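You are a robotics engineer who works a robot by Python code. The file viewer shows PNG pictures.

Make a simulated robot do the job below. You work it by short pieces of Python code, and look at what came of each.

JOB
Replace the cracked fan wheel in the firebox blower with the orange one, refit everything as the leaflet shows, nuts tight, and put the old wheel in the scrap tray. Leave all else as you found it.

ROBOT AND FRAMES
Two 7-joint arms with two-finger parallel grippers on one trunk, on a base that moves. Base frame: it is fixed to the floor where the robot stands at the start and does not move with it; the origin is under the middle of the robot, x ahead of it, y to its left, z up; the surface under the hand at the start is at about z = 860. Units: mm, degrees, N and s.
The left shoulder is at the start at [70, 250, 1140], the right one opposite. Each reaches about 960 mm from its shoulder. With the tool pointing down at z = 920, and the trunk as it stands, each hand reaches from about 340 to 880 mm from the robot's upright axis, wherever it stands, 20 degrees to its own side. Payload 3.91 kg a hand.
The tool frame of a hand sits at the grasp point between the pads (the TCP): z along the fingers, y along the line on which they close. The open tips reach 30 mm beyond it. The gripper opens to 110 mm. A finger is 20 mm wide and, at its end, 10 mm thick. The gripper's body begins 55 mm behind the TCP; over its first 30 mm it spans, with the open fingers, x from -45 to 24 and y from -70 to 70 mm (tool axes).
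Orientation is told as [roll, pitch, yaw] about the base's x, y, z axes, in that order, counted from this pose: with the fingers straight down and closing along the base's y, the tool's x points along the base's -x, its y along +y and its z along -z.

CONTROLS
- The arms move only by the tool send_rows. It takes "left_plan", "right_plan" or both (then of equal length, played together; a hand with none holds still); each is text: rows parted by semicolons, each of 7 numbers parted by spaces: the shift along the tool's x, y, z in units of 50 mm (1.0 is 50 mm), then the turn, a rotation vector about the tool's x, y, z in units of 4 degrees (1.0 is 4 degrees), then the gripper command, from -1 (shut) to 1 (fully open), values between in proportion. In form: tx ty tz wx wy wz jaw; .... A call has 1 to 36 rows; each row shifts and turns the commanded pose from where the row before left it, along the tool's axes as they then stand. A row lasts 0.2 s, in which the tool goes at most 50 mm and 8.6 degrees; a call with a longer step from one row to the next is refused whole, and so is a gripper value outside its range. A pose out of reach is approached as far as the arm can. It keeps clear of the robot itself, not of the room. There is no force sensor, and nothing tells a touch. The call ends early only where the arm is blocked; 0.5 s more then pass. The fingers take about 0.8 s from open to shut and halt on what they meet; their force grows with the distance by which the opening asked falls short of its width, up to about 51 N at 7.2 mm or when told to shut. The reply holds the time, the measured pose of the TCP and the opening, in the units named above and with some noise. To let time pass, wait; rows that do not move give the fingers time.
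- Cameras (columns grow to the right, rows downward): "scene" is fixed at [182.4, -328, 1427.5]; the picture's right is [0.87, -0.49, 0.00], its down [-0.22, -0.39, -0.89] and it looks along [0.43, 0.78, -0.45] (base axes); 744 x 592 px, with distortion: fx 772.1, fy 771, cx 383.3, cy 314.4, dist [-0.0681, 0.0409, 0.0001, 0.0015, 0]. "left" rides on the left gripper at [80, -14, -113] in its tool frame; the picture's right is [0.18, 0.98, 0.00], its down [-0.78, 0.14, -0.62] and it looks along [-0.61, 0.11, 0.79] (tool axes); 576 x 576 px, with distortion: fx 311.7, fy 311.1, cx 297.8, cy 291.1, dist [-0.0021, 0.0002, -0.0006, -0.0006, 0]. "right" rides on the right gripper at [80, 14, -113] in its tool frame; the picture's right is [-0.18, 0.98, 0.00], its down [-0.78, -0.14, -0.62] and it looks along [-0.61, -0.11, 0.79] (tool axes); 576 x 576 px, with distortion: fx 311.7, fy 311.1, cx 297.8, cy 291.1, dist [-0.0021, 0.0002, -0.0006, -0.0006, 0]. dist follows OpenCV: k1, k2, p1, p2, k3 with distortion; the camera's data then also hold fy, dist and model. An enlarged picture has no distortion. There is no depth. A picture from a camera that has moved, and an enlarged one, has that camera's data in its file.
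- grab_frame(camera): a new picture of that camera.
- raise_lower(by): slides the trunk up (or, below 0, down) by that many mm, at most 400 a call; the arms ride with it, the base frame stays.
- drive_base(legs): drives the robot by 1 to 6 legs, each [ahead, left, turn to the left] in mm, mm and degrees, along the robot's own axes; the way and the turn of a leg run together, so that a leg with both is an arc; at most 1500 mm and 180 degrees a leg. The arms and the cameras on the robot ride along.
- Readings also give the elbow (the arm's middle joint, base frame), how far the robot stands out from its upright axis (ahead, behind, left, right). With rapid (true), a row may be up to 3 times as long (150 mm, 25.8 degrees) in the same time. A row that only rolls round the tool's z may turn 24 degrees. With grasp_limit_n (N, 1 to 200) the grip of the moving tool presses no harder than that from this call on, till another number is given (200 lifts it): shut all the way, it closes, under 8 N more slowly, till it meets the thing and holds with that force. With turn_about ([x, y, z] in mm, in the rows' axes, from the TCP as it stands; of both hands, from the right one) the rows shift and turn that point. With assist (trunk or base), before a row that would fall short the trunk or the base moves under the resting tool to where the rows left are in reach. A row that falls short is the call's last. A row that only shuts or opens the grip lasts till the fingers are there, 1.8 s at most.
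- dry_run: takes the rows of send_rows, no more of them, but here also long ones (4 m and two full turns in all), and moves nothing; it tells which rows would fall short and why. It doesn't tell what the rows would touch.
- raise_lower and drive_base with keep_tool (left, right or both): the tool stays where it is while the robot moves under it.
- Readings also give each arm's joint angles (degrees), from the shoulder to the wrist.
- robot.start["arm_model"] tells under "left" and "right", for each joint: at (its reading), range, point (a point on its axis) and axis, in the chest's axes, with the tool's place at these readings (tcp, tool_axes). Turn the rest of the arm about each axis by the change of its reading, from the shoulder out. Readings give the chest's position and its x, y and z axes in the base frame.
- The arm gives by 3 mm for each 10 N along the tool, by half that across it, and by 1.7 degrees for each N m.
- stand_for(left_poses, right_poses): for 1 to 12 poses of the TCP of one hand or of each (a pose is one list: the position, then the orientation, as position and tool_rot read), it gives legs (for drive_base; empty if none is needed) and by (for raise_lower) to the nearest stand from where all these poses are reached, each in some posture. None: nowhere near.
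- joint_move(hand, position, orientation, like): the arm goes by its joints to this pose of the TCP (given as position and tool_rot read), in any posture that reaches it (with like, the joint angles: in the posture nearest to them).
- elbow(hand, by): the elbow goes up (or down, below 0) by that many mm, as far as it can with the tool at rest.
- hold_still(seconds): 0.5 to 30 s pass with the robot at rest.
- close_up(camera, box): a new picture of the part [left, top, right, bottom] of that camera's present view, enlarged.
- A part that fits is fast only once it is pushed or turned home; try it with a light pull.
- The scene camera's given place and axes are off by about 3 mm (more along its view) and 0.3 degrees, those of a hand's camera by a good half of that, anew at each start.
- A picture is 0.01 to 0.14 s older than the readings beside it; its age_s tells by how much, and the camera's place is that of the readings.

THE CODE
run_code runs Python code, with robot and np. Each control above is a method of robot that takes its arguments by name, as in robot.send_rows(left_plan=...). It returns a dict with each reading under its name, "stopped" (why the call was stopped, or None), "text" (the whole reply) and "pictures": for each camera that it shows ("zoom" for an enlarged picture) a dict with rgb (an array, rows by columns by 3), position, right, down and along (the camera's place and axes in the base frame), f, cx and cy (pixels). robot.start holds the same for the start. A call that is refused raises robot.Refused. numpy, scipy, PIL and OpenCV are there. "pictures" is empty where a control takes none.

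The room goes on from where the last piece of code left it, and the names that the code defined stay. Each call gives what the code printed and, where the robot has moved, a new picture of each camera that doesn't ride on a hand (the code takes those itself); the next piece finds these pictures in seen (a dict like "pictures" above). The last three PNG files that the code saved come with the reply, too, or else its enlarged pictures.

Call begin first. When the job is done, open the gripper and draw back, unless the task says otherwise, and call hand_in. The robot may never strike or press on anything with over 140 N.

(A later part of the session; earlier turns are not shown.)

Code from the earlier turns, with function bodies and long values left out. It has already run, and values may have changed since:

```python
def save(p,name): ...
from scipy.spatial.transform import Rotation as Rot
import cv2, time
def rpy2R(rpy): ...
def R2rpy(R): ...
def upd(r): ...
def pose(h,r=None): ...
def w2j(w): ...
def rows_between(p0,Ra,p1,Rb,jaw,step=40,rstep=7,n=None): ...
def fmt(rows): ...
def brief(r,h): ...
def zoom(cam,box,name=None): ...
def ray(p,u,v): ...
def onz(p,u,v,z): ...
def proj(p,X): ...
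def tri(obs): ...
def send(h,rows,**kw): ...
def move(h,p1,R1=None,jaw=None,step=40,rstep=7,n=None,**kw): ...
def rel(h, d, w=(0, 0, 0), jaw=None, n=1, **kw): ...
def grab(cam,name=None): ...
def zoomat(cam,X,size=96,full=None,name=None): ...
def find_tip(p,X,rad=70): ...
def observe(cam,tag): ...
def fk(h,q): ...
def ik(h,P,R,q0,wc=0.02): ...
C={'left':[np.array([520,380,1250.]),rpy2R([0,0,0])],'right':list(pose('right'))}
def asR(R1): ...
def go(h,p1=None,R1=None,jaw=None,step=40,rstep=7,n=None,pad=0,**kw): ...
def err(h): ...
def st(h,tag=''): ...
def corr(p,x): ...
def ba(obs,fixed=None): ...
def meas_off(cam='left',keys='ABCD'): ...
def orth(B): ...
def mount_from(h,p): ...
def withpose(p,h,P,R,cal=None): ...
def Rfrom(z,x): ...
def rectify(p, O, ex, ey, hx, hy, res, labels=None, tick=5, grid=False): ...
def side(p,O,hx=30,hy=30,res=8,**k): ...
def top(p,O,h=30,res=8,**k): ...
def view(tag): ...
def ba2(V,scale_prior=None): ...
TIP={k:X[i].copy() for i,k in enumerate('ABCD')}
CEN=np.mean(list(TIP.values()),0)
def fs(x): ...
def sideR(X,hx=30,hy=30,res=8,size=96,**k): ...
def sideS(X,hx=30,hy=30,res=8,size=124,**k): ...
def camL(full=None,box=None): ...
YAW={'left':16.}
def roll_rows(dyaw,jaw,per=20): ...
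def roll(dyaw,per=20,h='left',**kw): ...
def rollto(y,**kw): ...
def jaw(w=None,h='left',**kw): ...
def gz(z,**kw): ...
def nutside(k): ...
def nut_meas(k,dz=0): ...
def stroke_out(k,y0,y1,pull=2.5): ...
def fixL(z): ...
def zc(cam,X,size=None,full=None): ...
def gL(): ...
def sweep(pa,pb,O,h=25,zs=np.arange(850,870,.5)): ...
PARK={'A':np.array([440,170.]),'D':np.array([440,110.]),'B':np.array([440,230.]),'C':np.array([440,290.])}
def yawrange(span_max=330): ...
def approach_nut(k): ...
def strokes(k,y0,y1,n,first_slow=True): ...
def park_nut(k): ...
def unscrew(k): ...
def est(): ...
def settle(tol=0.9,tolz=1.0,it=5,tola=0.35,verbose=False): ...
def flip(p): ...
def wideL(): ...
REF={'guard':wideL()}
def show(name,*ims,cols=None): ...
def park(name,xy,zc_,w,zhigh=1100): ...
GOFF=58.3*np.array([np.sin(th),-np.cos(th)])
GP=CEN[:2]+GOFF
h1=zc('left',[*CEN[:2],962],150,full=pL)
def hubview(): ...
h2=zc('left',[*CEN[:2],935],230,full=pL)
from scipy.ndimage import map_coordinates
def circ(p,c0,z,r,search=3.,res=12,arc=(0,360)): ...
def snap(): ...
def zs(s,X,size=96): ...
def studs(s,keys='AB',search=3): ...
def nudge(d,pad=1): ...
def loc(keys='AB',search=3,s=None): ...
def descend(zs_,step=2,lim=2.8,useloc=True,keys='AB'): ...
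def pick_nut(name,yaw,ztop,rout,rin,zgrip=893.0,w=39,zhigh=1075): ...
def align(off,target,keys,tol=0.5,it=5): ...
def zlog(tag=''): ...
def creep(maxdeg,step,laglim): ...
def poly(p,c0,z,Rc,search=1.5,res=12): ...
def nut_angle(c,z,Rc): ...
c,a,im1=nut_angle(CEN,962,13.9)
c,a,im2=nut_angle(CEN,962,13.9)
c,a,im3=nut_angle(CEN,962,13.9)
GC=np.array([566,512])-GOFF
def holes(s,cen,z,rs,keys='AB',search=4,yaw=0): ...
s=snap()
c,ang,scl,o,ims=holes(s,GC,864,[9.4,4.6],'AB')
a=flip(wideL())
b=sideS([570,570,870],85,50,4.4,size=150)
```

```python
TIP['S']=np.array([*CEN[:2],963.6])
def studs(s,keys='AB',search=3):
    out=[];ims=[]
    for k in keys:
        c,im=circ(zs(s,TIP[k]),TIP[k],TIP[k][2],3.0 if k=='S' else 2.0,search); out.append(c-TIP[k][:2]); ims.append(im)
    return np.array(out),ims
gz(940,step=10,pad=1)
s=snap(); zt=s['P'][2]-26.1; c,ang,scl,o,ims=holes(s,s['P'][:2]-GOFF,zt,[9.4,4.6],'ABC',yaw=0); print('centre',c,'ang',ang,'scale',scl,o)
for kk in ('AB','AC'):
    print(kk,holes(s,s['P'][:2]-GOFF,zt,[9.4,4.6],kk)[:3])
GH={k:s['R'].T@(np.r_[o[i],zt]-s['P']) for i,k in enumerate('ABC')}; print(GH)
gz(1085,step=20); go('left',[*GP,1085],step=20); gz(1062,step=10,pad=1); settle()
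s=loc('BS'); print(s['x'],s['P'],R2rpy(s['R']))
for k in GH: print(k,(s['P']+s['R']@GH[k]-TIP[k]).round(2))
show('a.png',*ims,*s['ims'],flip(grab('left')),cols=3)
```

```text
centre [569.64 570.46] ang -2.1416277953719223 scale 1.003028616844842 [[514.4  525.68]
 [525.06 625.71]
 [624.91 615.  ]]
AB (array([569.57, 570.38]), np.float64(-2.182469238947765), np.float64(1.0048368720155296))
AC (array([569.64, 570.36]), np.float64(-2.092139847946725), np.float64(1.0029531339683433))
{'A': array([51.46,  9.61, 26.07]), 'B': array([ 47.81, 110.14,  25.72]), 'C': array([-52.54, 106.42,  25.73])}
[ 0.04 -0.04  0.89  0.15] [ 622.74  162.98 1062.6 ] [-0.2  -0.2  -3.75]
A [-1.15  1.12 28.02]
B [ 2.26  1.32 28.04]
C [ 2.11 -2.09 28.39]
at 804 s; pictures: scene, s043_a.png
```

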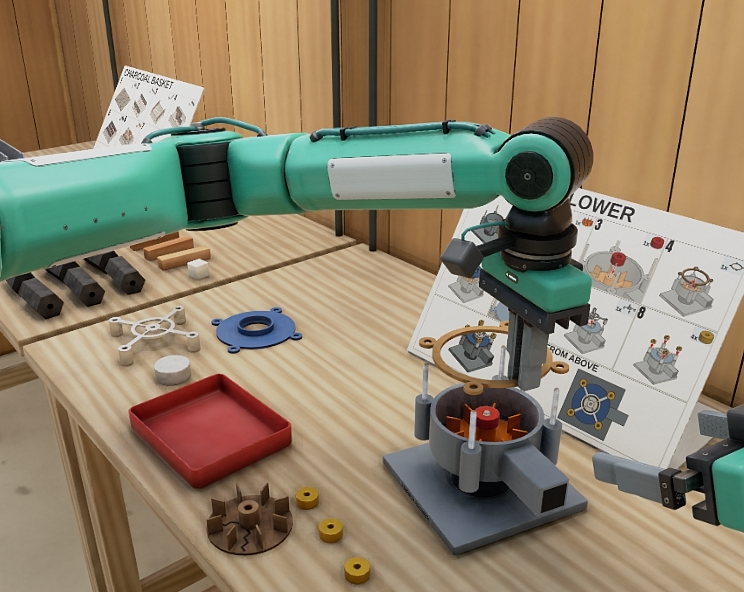

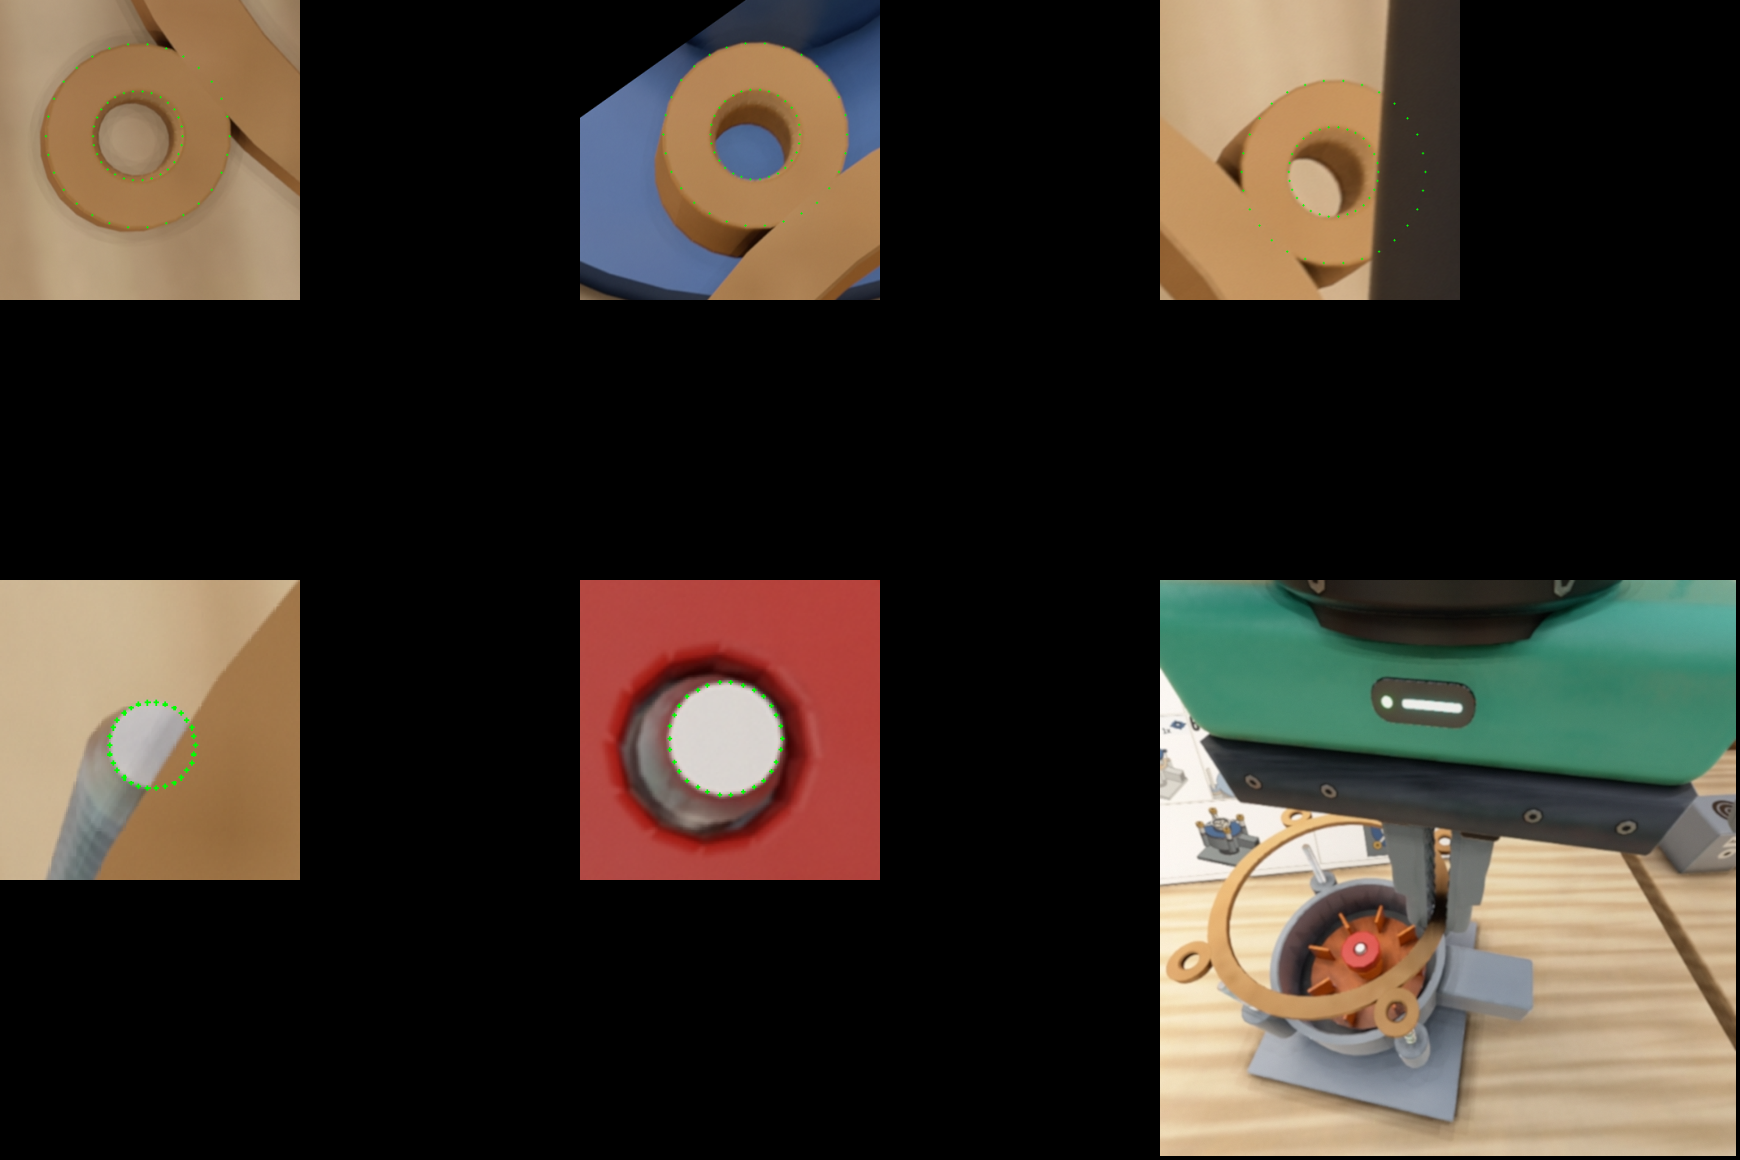

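```python
def fit_align(H,keys,tol=0.5,it=5,move=True):
    for i in range(it):
        s=loc(keys); X=np.array([s['P']+s['R']@H[k] for k in H])[:,:2]; T=np.array([TIP[k][:2] for k in H])
        a=T-T.mean(0); b=X-X.mean(0); ang=np.degrees(np.arctan2((b[:,0]*a[:,1]-b[:,1]*a[:,0]).sum(),(a*b).sum()))
        Rz=Rot.from_euler('z',ang,degrees=True).as_matrix(); Pn=T.mean(0)+Rz[:2,:2]@(s['P'][:2]-X.mean(0)); d=Pn-s['P'][:2]
        print(' corr',s['x'].round(2),'z',s['P'][2].round(1),'hole err',(X-T).round(1).tolist(),'ang %.2f'%ang,'d',d.round(2))
        if np.linalg.norm(X-T,axis=1).max()<tol+0.25 or not move or i==it-1: break
        g=0.85; Rg=Rot.from_euler('z',ang*g,degrees=True).as_matrix()
        go('left',C['left'][0]+np.r_[d*g,0],Rg@C['left'][1],pad=1); YAW['left']+=ang*g
    return s
s=fit_align(GH,'CS')
gz(1042,step=5,pad=1)
s=fit_align(GH,'S',it=3)
def ears(z,hy=12): return [sideR(np.r_[TIP[k][:2],z],14,hy,12) for k in 'ABCD']+[sideS(np.r_[TIP[k][:2],z],14,hy,12) for k in 'ABCD']
show('a.png',*ears(1010),cols=4)
```

```text
corr [-0.06  0.29  0.61 -0.02] z 1062.3 hole err [[-1.2, 1.4], [2.5, 1.5], [2.3, -2.2]] ang 2.06 d [1.51 0.19]
 corr [ 1.06 -0.23  0.14  0.03] z 1061.9 hole err [[-1.0, 0.0], [-0.4, 0.5], [-0.3, -0.2]] ang 0.31 d [ 0.99 -0.03]
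 corr [0.09 0.43 0.37 0.07] z 1061.8 hole err [[1.5, -0.1], [2.1, 0.4], [2.2, -0.2]] ang 0.27 d [-1.54  0.05]
 corr [ 0.49 -0.43  0.05  0.06] z 1061.4 hole err [[0.5, -0.7], [0.1, -0.2], [0.2, 0.3]] ang -0.32 d [-0.69  0.11]
 corr [ 0.45 -0.4   0.04  0.11] z 1061.4 hole err [[0.4, -1.0], [0.0, -0.5], [0.2, -0.1]] ang -0.27 d [-0.56  0.48]
 corr [ 0.26 -0.52 -0.08 -0.1 ] z 1040.3 hole err [[-0.9, -1.6], [-0.9, -1.1], [-0.8, -1.1]] ang -0.06 d [0.79 1.29]
 corr [ 0.37 -0.67 -0.08 -0.13] z 1040.8 hole err [[-0.2, -0.2], [0.6, 0.3], [0.7, -0.5]] ang 0.37 d [0.13 0.21]
 corr [ 0.19 -0.3  -0.03 -0.06] z 1041.5 hole err [[-0.1, -0.2], [-0.3, 0.3], [-0.2, 0.5]] ang -0.20 d [-0.07 -0.27]
at 809 s; pictures: scene, s044_a.png
```

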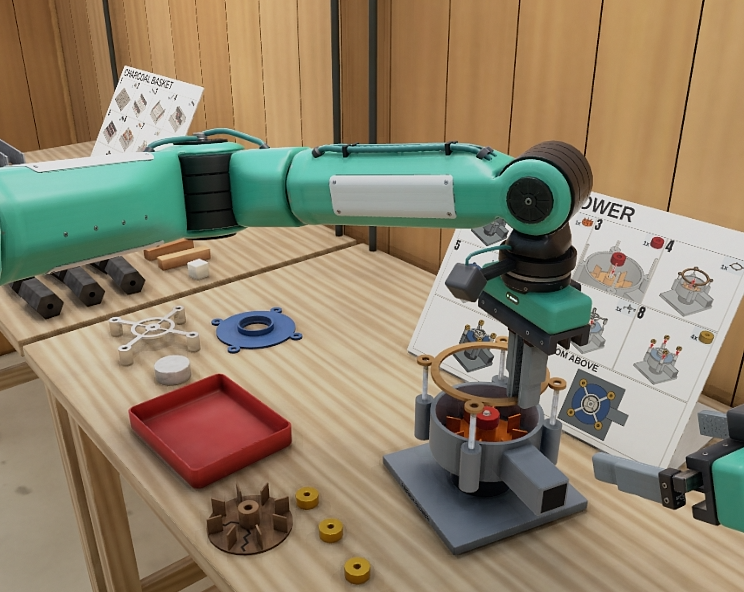

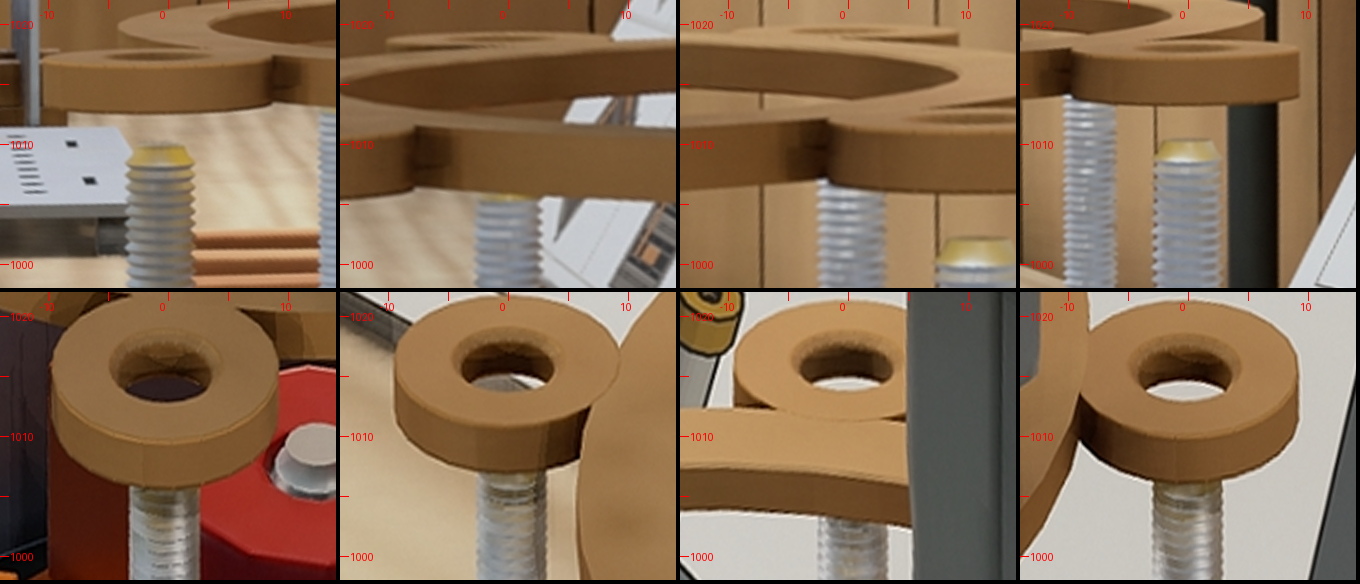

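```python
descend([1038,1035,1031],step=1.5,keys='S')
show('a.png',*ears(1006),cols=4)
```

```text
1038 [ 625.2  164.4 1038.9] e [ 1.5 -0.2  0.9]
1035 [ 623.9  163.5 1035.5] e [ 0.3 -1.1  0.5]
1031 [ 623.9  163.3 1030.5] e [ 0.2 -1.3 -0.5]
at 812 s; pictures: scene, s045_a.png
```

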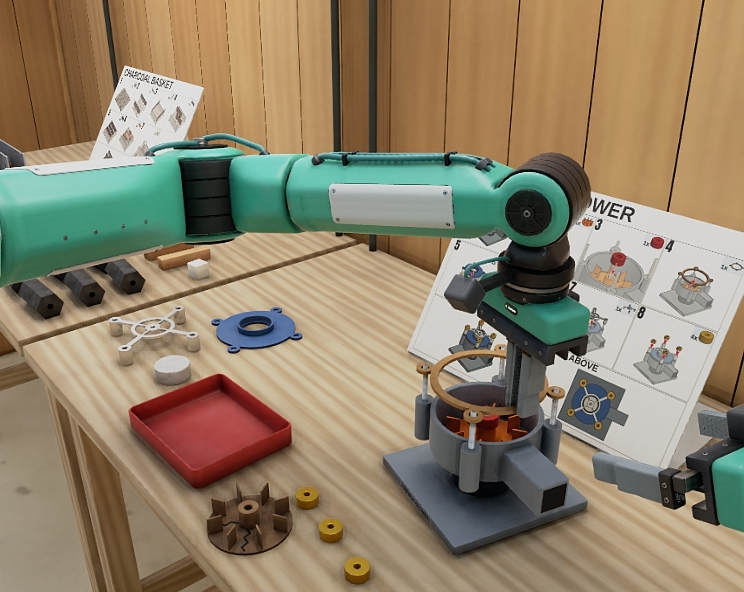

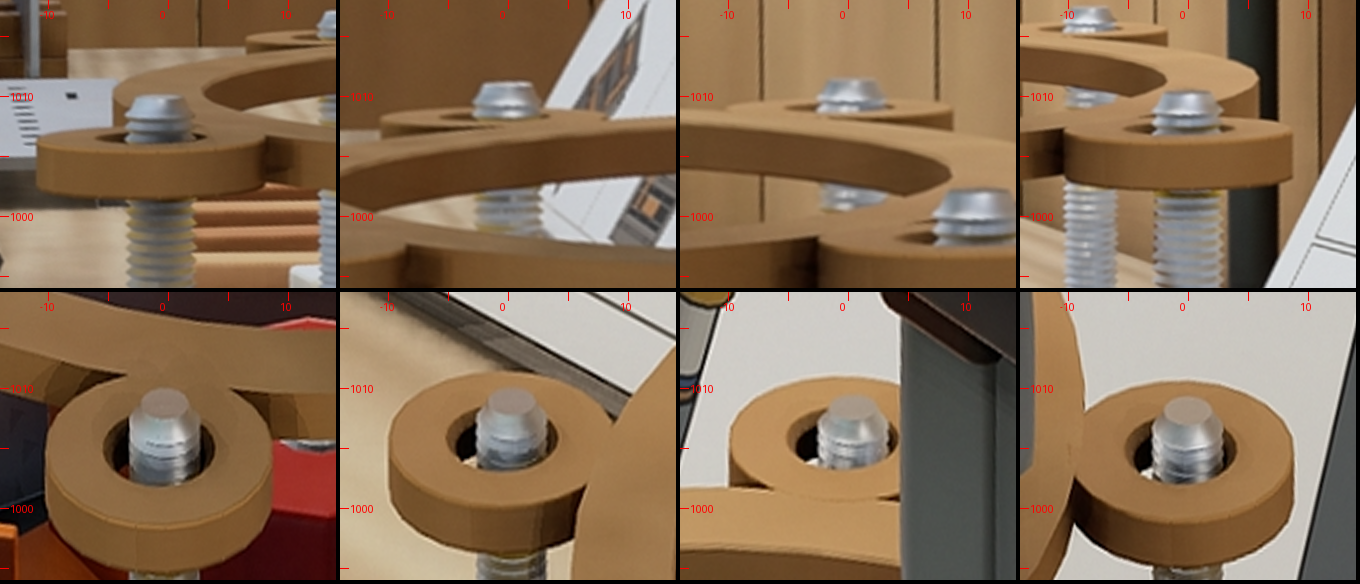

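```python
nudge([0.3,0,0])
descend([1022,1012],step=2,keys='S'); a=sideR([*CEN[:2],985],70,30,6,size=170,grid=True)
descend([1003,997,994.5],step=2,keys='S'); b=sideR([*CEN[:2],975],70,30,6,size=170,grid=True)
show('a.png',a,b); show('b.png',*ears(967),cols=4)
```

```text
1022 [ 624.6  164.3 1022. ] e [ 0.6 -0.3 -0. ]
1012 [ 624.8  162.6 1012.1] e [ 0.9 -2.   0.1]
1003 [ 625.2  163.6 1004.1] e [ 1.2 -1.   1.1]
997 [625.4 163.4 996.1] e [ 1.4 -1.2 -0.9]
994.5 [625.1 163.1 994.8] e [ 1.1 -1.5  0.3]
at 818 s; pictures: scene, s046_a.png, s047_b.png
```

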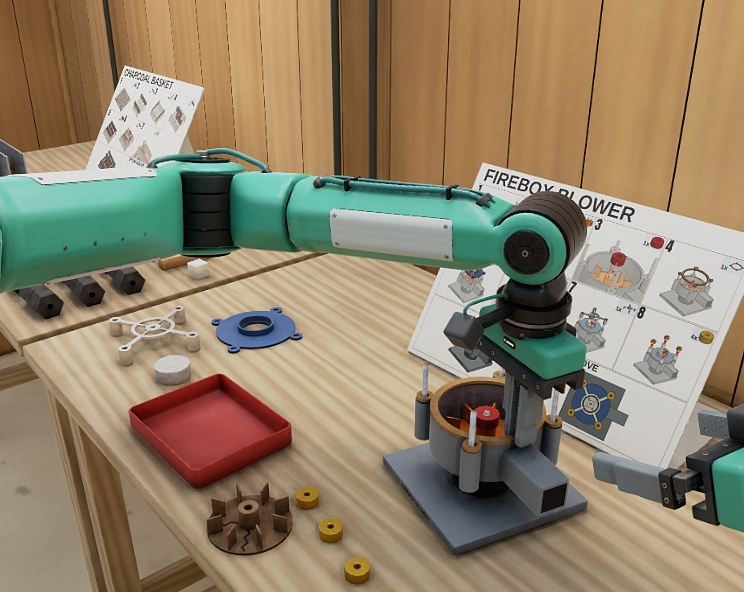

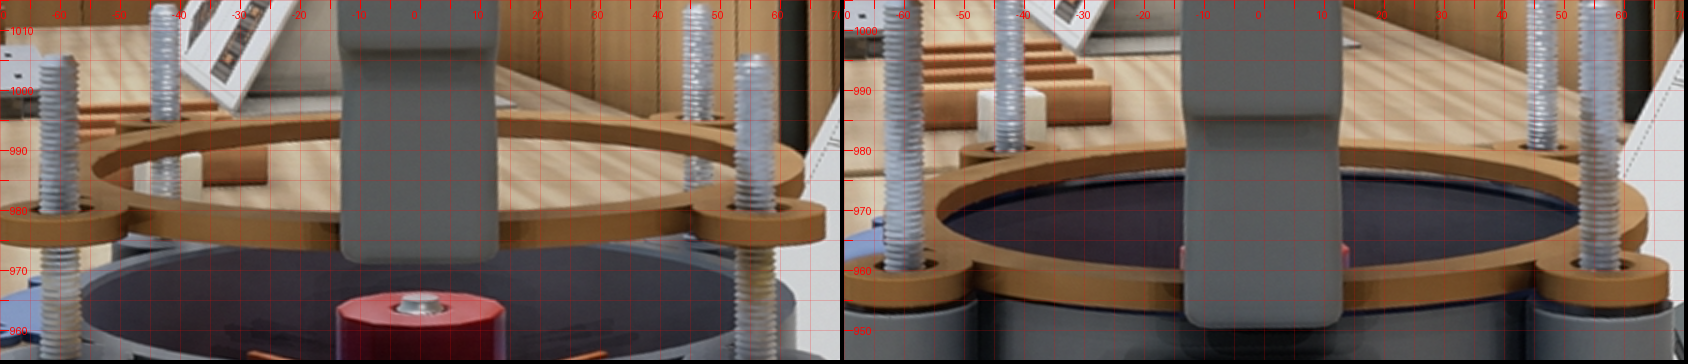

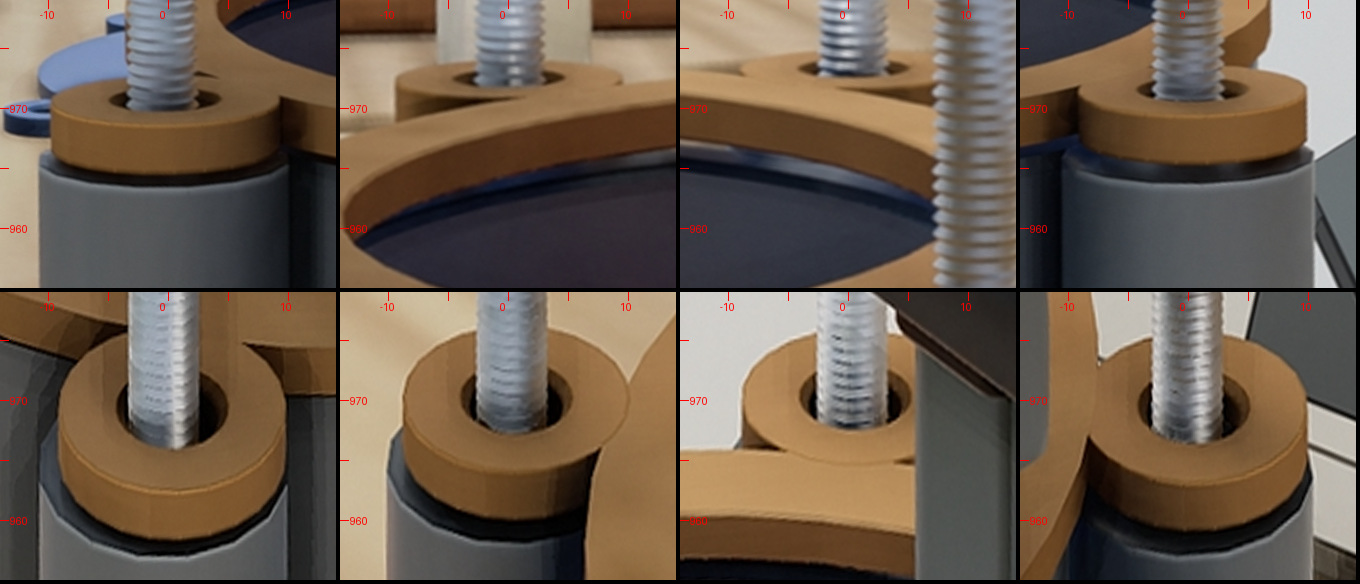

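```python
gz(992.8,pad=2); jaw(22); gz(1050,step=8); 
show('a.png',*ears(967),cols=4)
gz(1090); rollto(-4); print(REF['cover_park'][0])
go('left',[*PARK['cover'],1090],jaw=w2j(74),grasp_limit_n=200); gz(930,step=30,pad=1); settle()
s=snap(); c,ang,scl,o,ims=holes(s,PARK['cover'],864,[9.4,4.6],'AB'); print('centre',c,'ang',ang,'scale',scl,'tool',s['P'],R2rpy(s['R']))
show('b.png',*ims,flip(grab('left')))
```

```text
[540.31 709.83 895.18]
centre [540.82 708.67] ang -0.09360381453697197 scale 0.9981099952179316 tool [540.03 709.62 929.04] [-0.1  0.  -3.9]
at 830 s; pictures: scene, s048_a.png, s049_b.png
```

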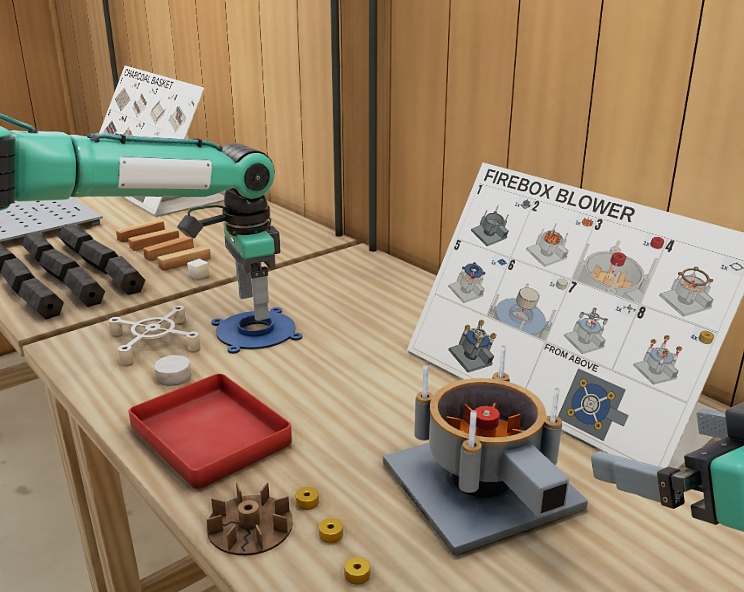

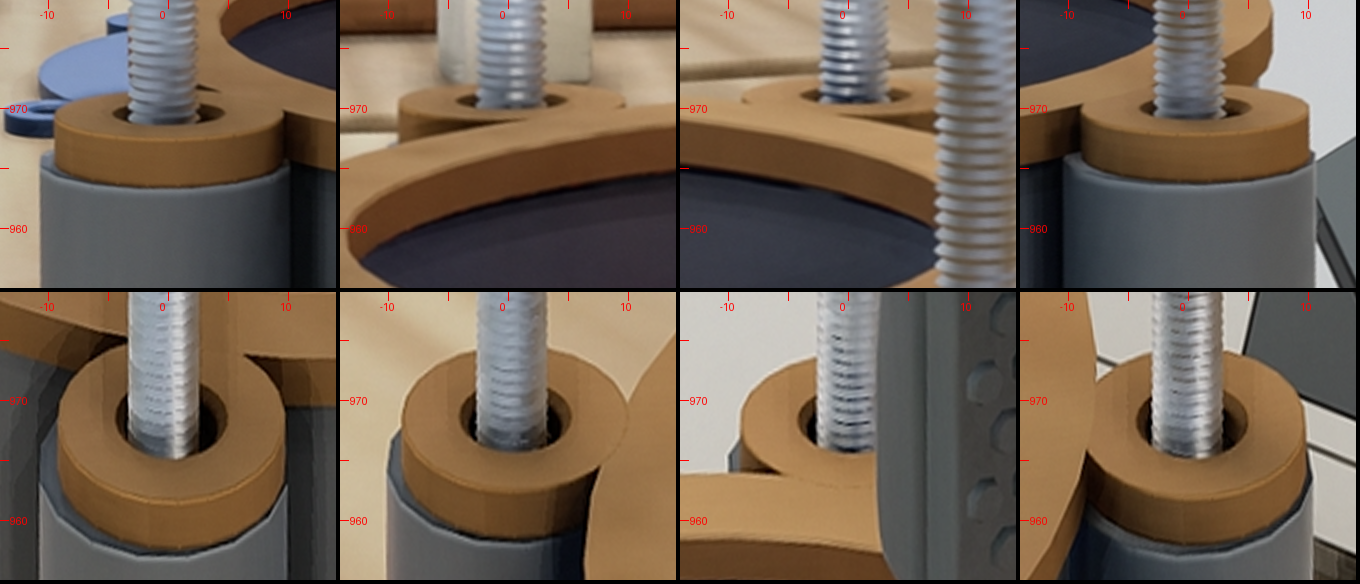

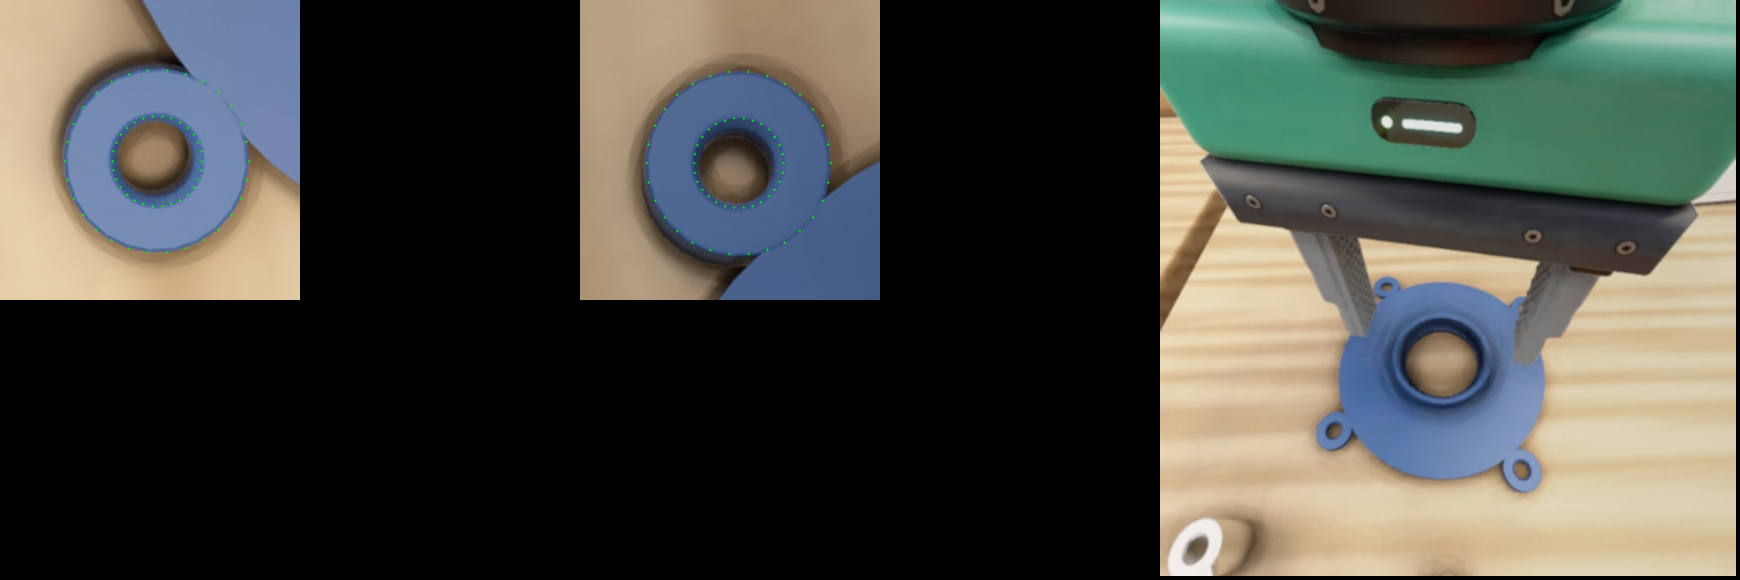

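```python
nudge([*(c-s['P'][:2]),0]); gz(901,step=8,pad=1); gz(897,step=4,pad=1); jaw(); Pg=est()[0]; st('left'); print(Pg)
gz(940,step=8,pad=1)
def inhand(dz,rs):
    s=snap(); zt=s['P'][2]-dz; c,ang,scl,o,ims=holes(s,s['P'][:2],zt,rs,'AB')
    # use the known hole spacing to fix the depth
    cam=s['cam']['position']; X=cam+(np.c_[o,[zt,zt]]-cam)/scl
    print('centre',c-s['P'][:2],'ang %.2f scale %.4f'%(ang,scl),'dz from scale %.1f'%(s['P'][2]-X[0,2]))
    X=(X+np.c_[o,[zt,zt]])/2
    return {k:s['R'].T@(X[i]-s['P']) for i,k in enumerate('AB')},ims
CH,ims=inhand(Pg[2]-864,[9.4,4.6]); print(CH)
gz(1100,step=25); go('left',[*CEN[:2],1100],step=25,pad=1); settle()
s=fit_align(CH,'AB',it=2)
show('a.png',*ims,*s['ims'],flip(wideL()),cols=3)
```

```text
left t=834 [540.7, 710.6, 898.4] [-0.2, 0.0, -3.9] w 57.2 err [-0.1  1.5  1.4] [-0.2  0.   0.1] j7 -13.6 
[540.68 710.37 897.83]
centre [ 0.55 -0.15] ang 0.06 scale 1.0009 dz from scale 33.7
{'A': array([ 49.52, -50.13,  33.93]), 'B': array([49.63, 50.03, 33.58])}
 corr [ 0.93 -2.83  6.01  1.74] z 1105.2 hole err [[2.6, -2.8], [-0.3, -2.6]] ang -1.69 d [-1.22  1.24]
 corr [ 0.95 -2.86  6.44  2.02] z 1107.0 hole err [[0.5, -1.2], [-0.7, -1.0]] ang -0.68 d [0.07 0.51]
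at 845 s; pictures: scene, s050_a.png
```

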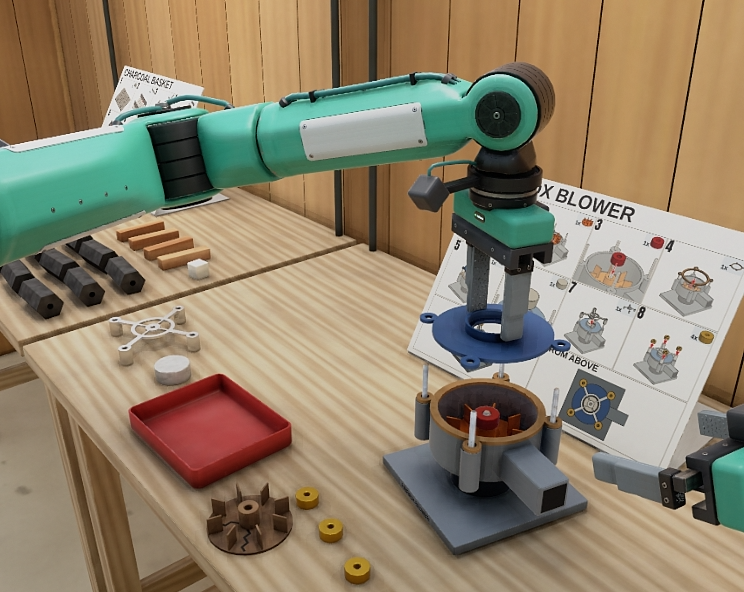

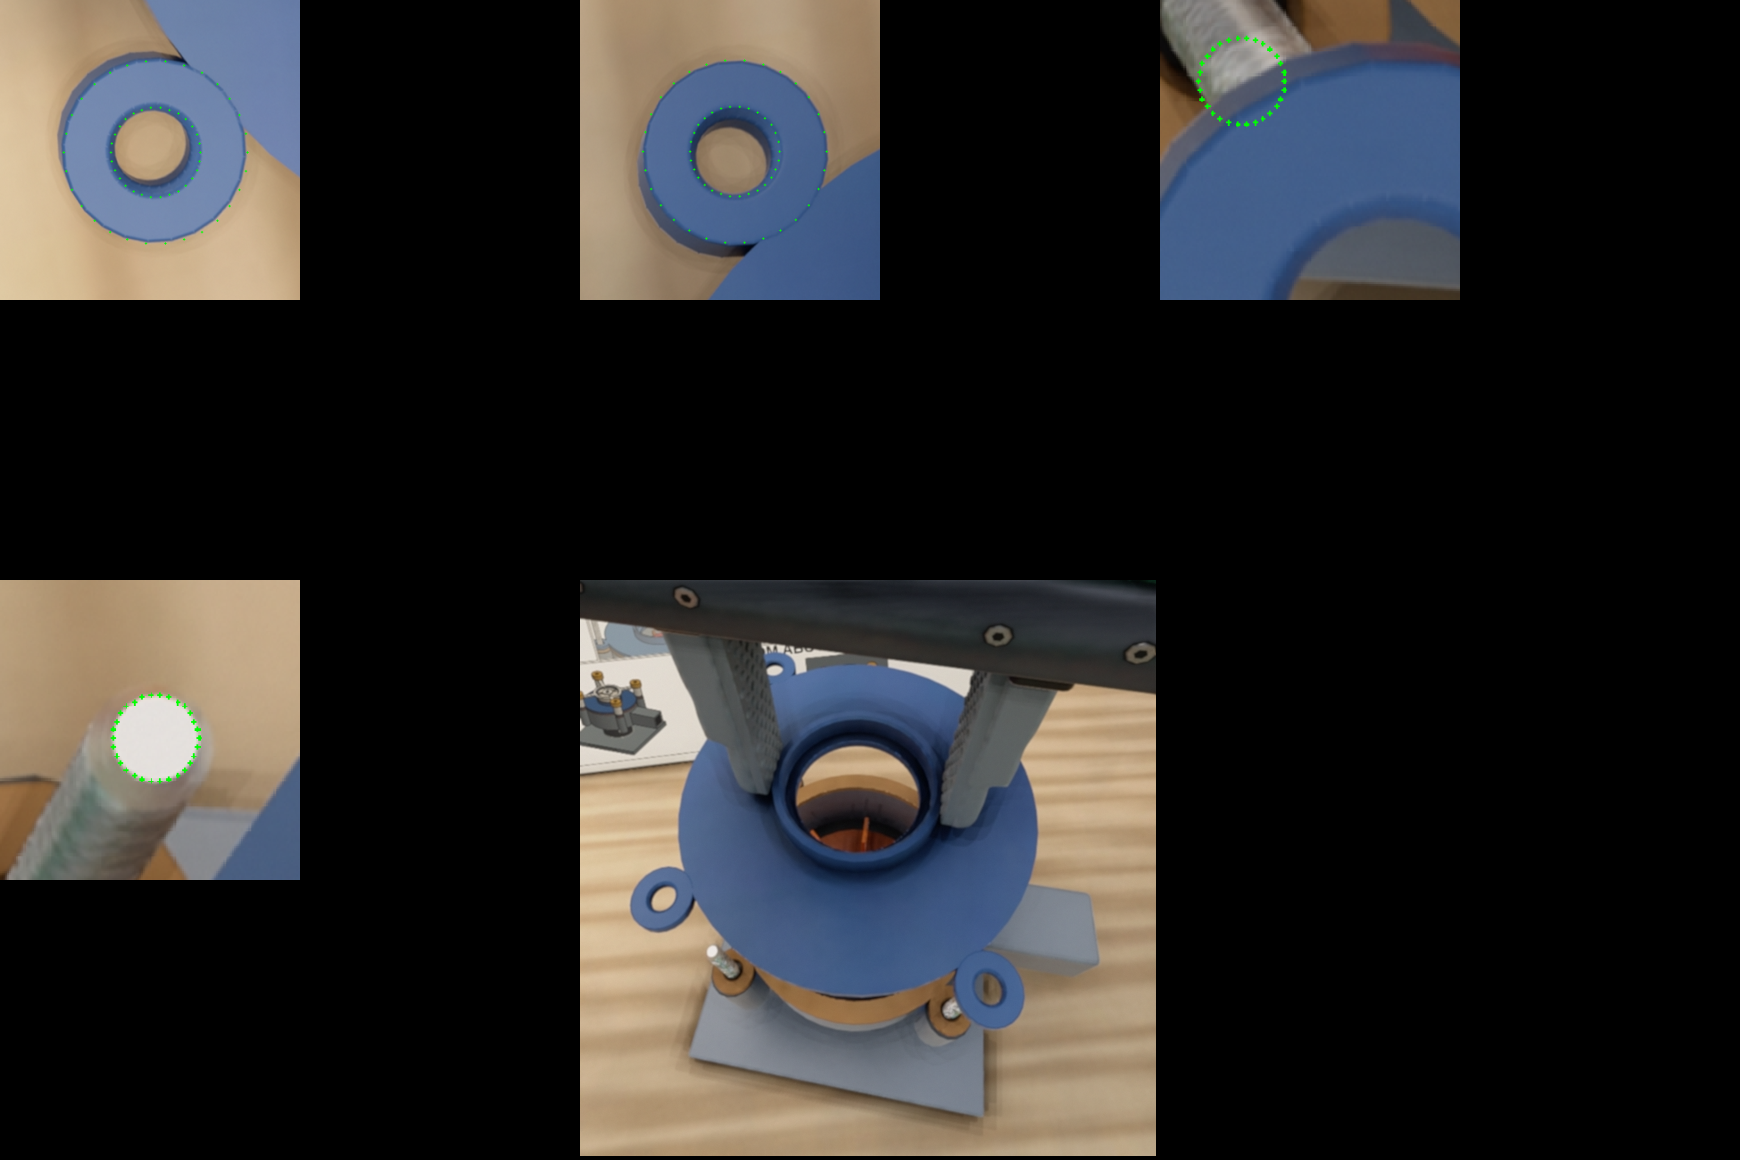

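```python
go('left',[CEN[0]-0.4,CEN[1],1100],[0,0,-4.0],pad=1); YAW['left']=-4.0
gz(1050,step=10,pad=1); print(settle(tol=0.7))
def holes_est(H):
    s=snap()
    for k in H: print(k,(s['P']+s['R']@H[k]-TIP[k]).round(2))
holes_est(CH)
show('a.png',*ears(1010),cols=4)
```

```text
(array([-0.55,  0.12, -0.2 ]), array([-0.09,  0.21,  0.  ]))
A [-0.58 -0.15  7.83]
B [-0.5  -0.11  8.  ]
at 848 s; pictures: scene, s051_a.png
```

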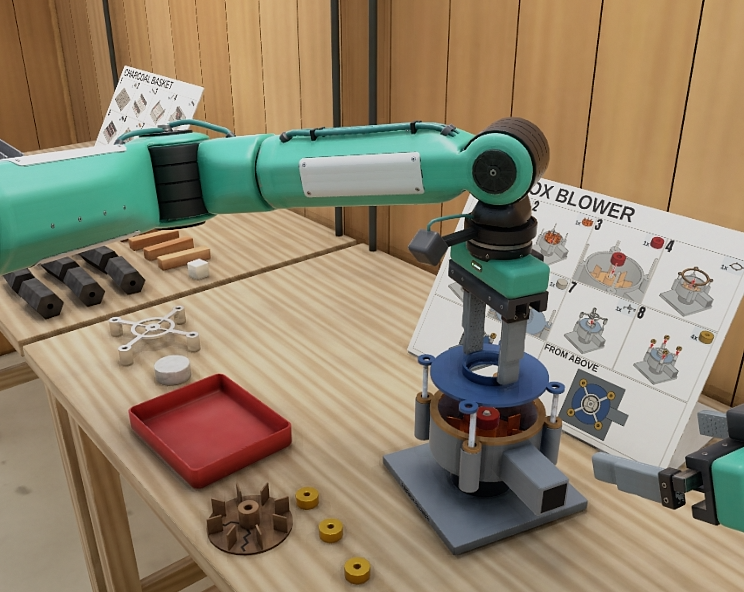

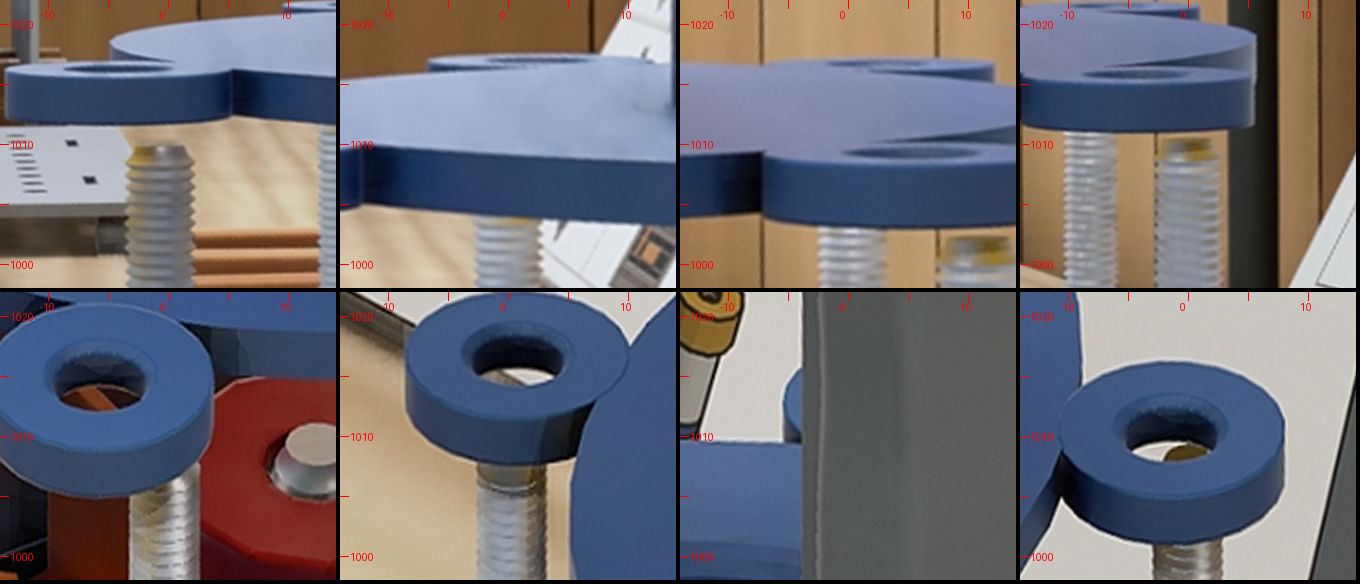

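```python
gz(1056,pad=1); st('left')
def holes2(s,zt,rs,yaw):
    return holes(s,s['P'][:2],zt,rs,'AB',search=4,yaw=yaw)
def inhand(dz,rs,yaw=0):
    s=snap(); zt=s['P'][2]-dz; c,ang,scl,o,ims=holes(s,s['P'][:2],zt,rs,'AB',yaw=yaw)
    cam=s['cam']['position']; X=cam+(np.c_[o,[zt,zt]]-cam)/scl
    print('centre',c-s['P'][:2],'ang %.2f scale %.4f'%(ang,scl),'tool yaw %.2f'%R2rpy(s['R'])[2],'dz from scale %.1f'%(s['P'][2]-X[0,2]))
    X=(X+np.c_[o,[zt,zt]])/2
    return {k:s['R'].T@(X[i]-s['P']) for i,k in enumerate('AB')},ims
CH,ims=inhand(33.8,[9.4,4.6],-3); print(CH)
upd(robot.hold_still(seconds=3))
CH,ims=inhand(33.8,[9.4,4.6],-3); print(CH)
show('a.png',*ims,flip(wideL()),flip(REF['cover_hover'][1]),cols=2)
```

```text
left t=848 [626.6, 221.0, 1056.9] [-0.1, 0.2, -4.0] w 56.9 err [ 0.3 -0.2  0.9] [-0.1  0.2  0. ] j7 48.1 
centre [-0.09 -0.44] ang -3.82 scale 0.9832 tool yaw -4.00 dz from scale 36.3
{'A': array([ 52.92, -46.52,  35.34]), 'B': array([46.48, 52.54, 35.14])}
centre [-0.09 -0.44] ang -3.82 scale 0.9832 tool yaw -4.00 dz from scale 36.3
{'A': array([ 52.92, -46.52,  35.34]), 'B': array([46.48, 52.54, 35.14])}
at 851 s; pictures: scene, s052_a.png
```

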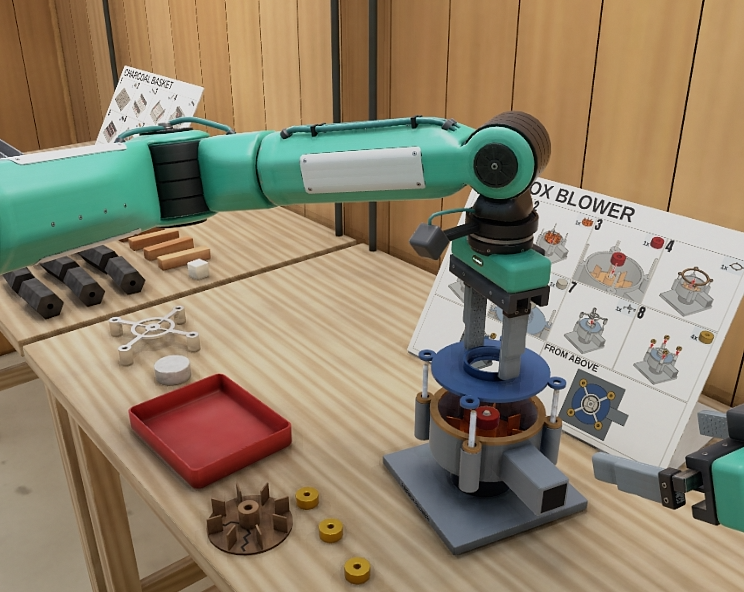

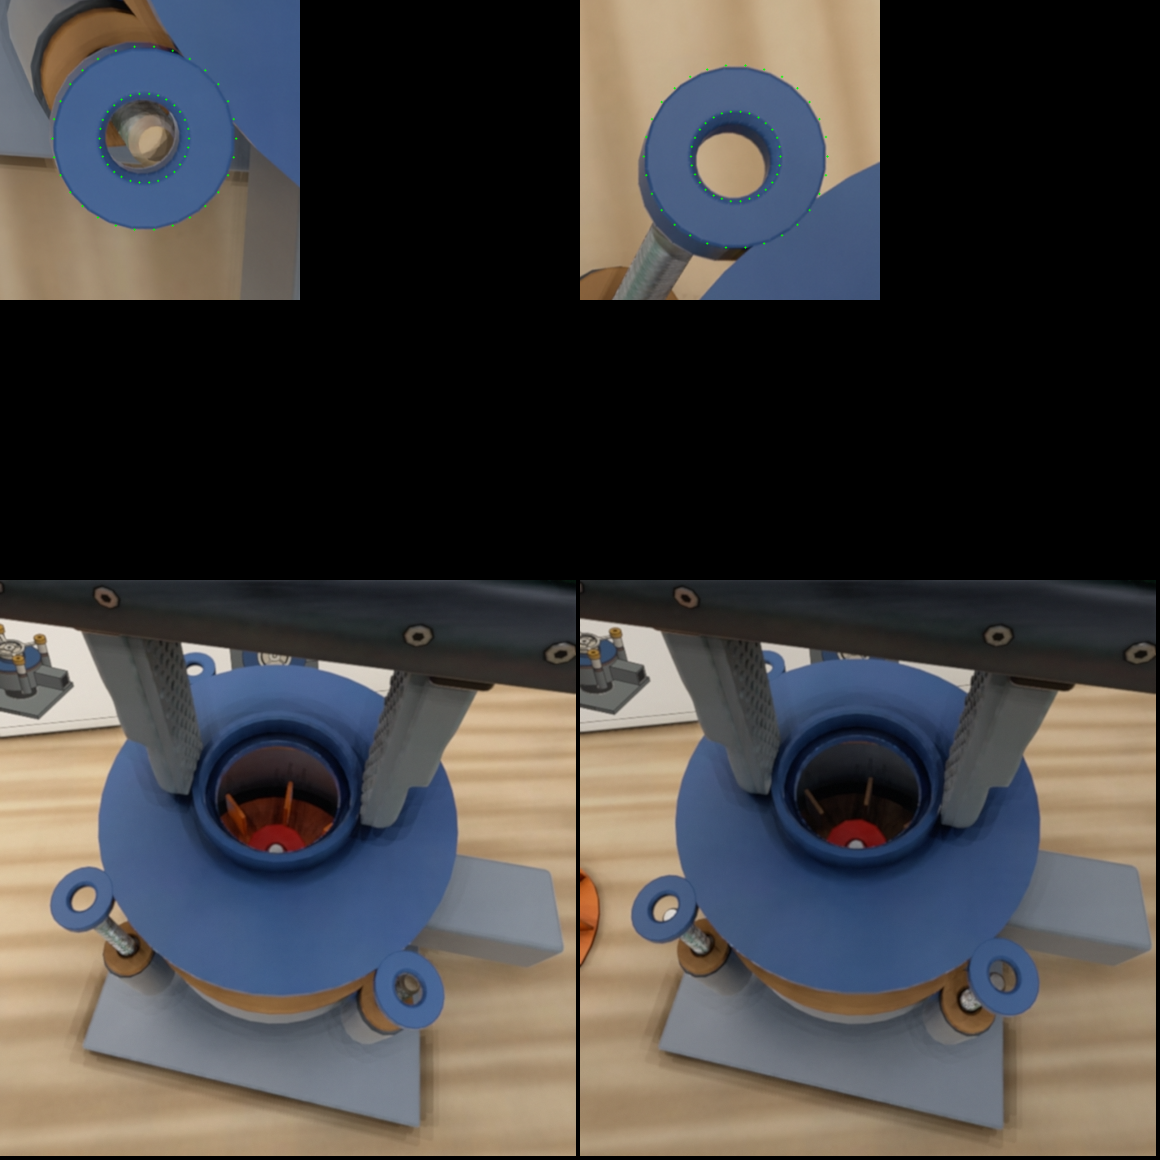

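```python
roll(3.8,per=2); CH,ims=inhand(36,[9.4,4.6]); holes_est(CH)
gz(1051,step=2,pad=1); CH,ims=inhand(36,[9.4,4.6]); holes_est(CH)
show('a.png',*ears(1010),cols=4)
```

```text
centre [ 0.27 -0.2 ] ang -0.14 scale 1.0007 tool yaw -0.30 dz from scale 35.9
A [-0.77 -0.53 11.98]
B [-0.53 -0.52 11.98]
centre [ 0.29 -0.15] ang -0.11 scale 1.0001 tool yaw -0.30 dz from scale 36.0
A [-1.62  0.86  6.89]
B [-1.42  0.85  6.89]
at 853 s; pictures: scene, s053_a.png
```

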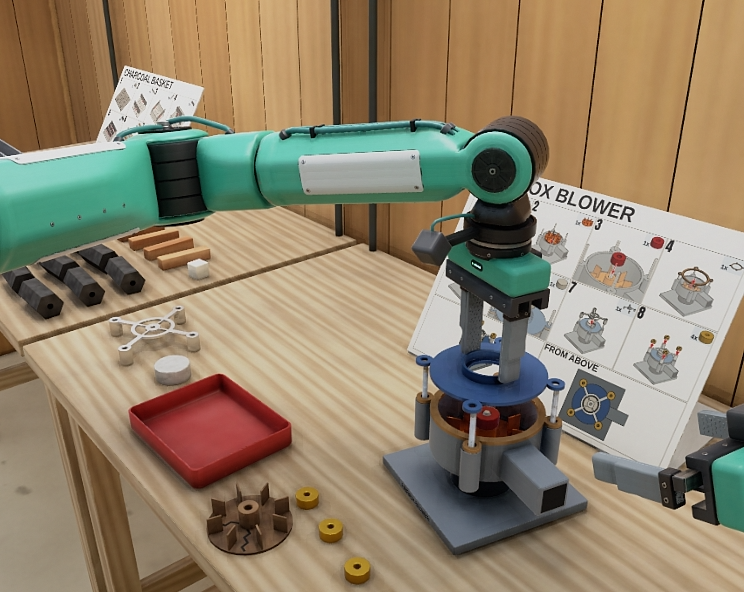

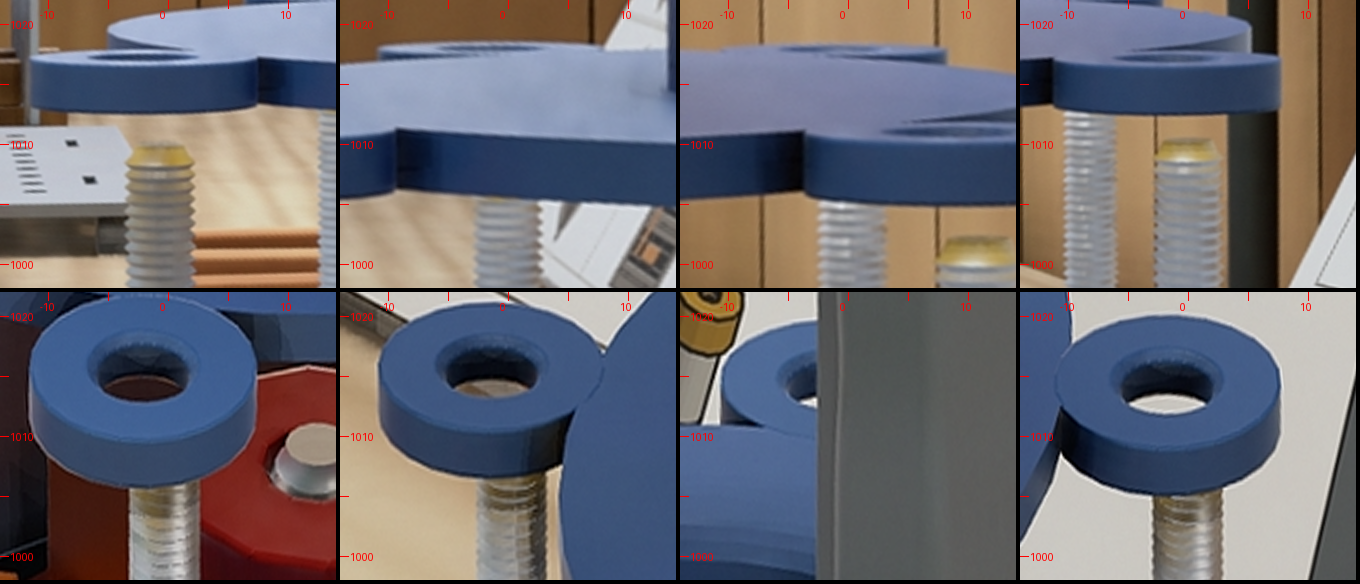

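```python
nudge([1.2,-0.7,-1]); holes_est(CH)
show('a.png',*ears(1010),cols=4)
```

```text
A [0.13 0.91 5.24]
B [0.33 0.9  5.24]
at 854 s; pictures: scene, s054_a.png
```

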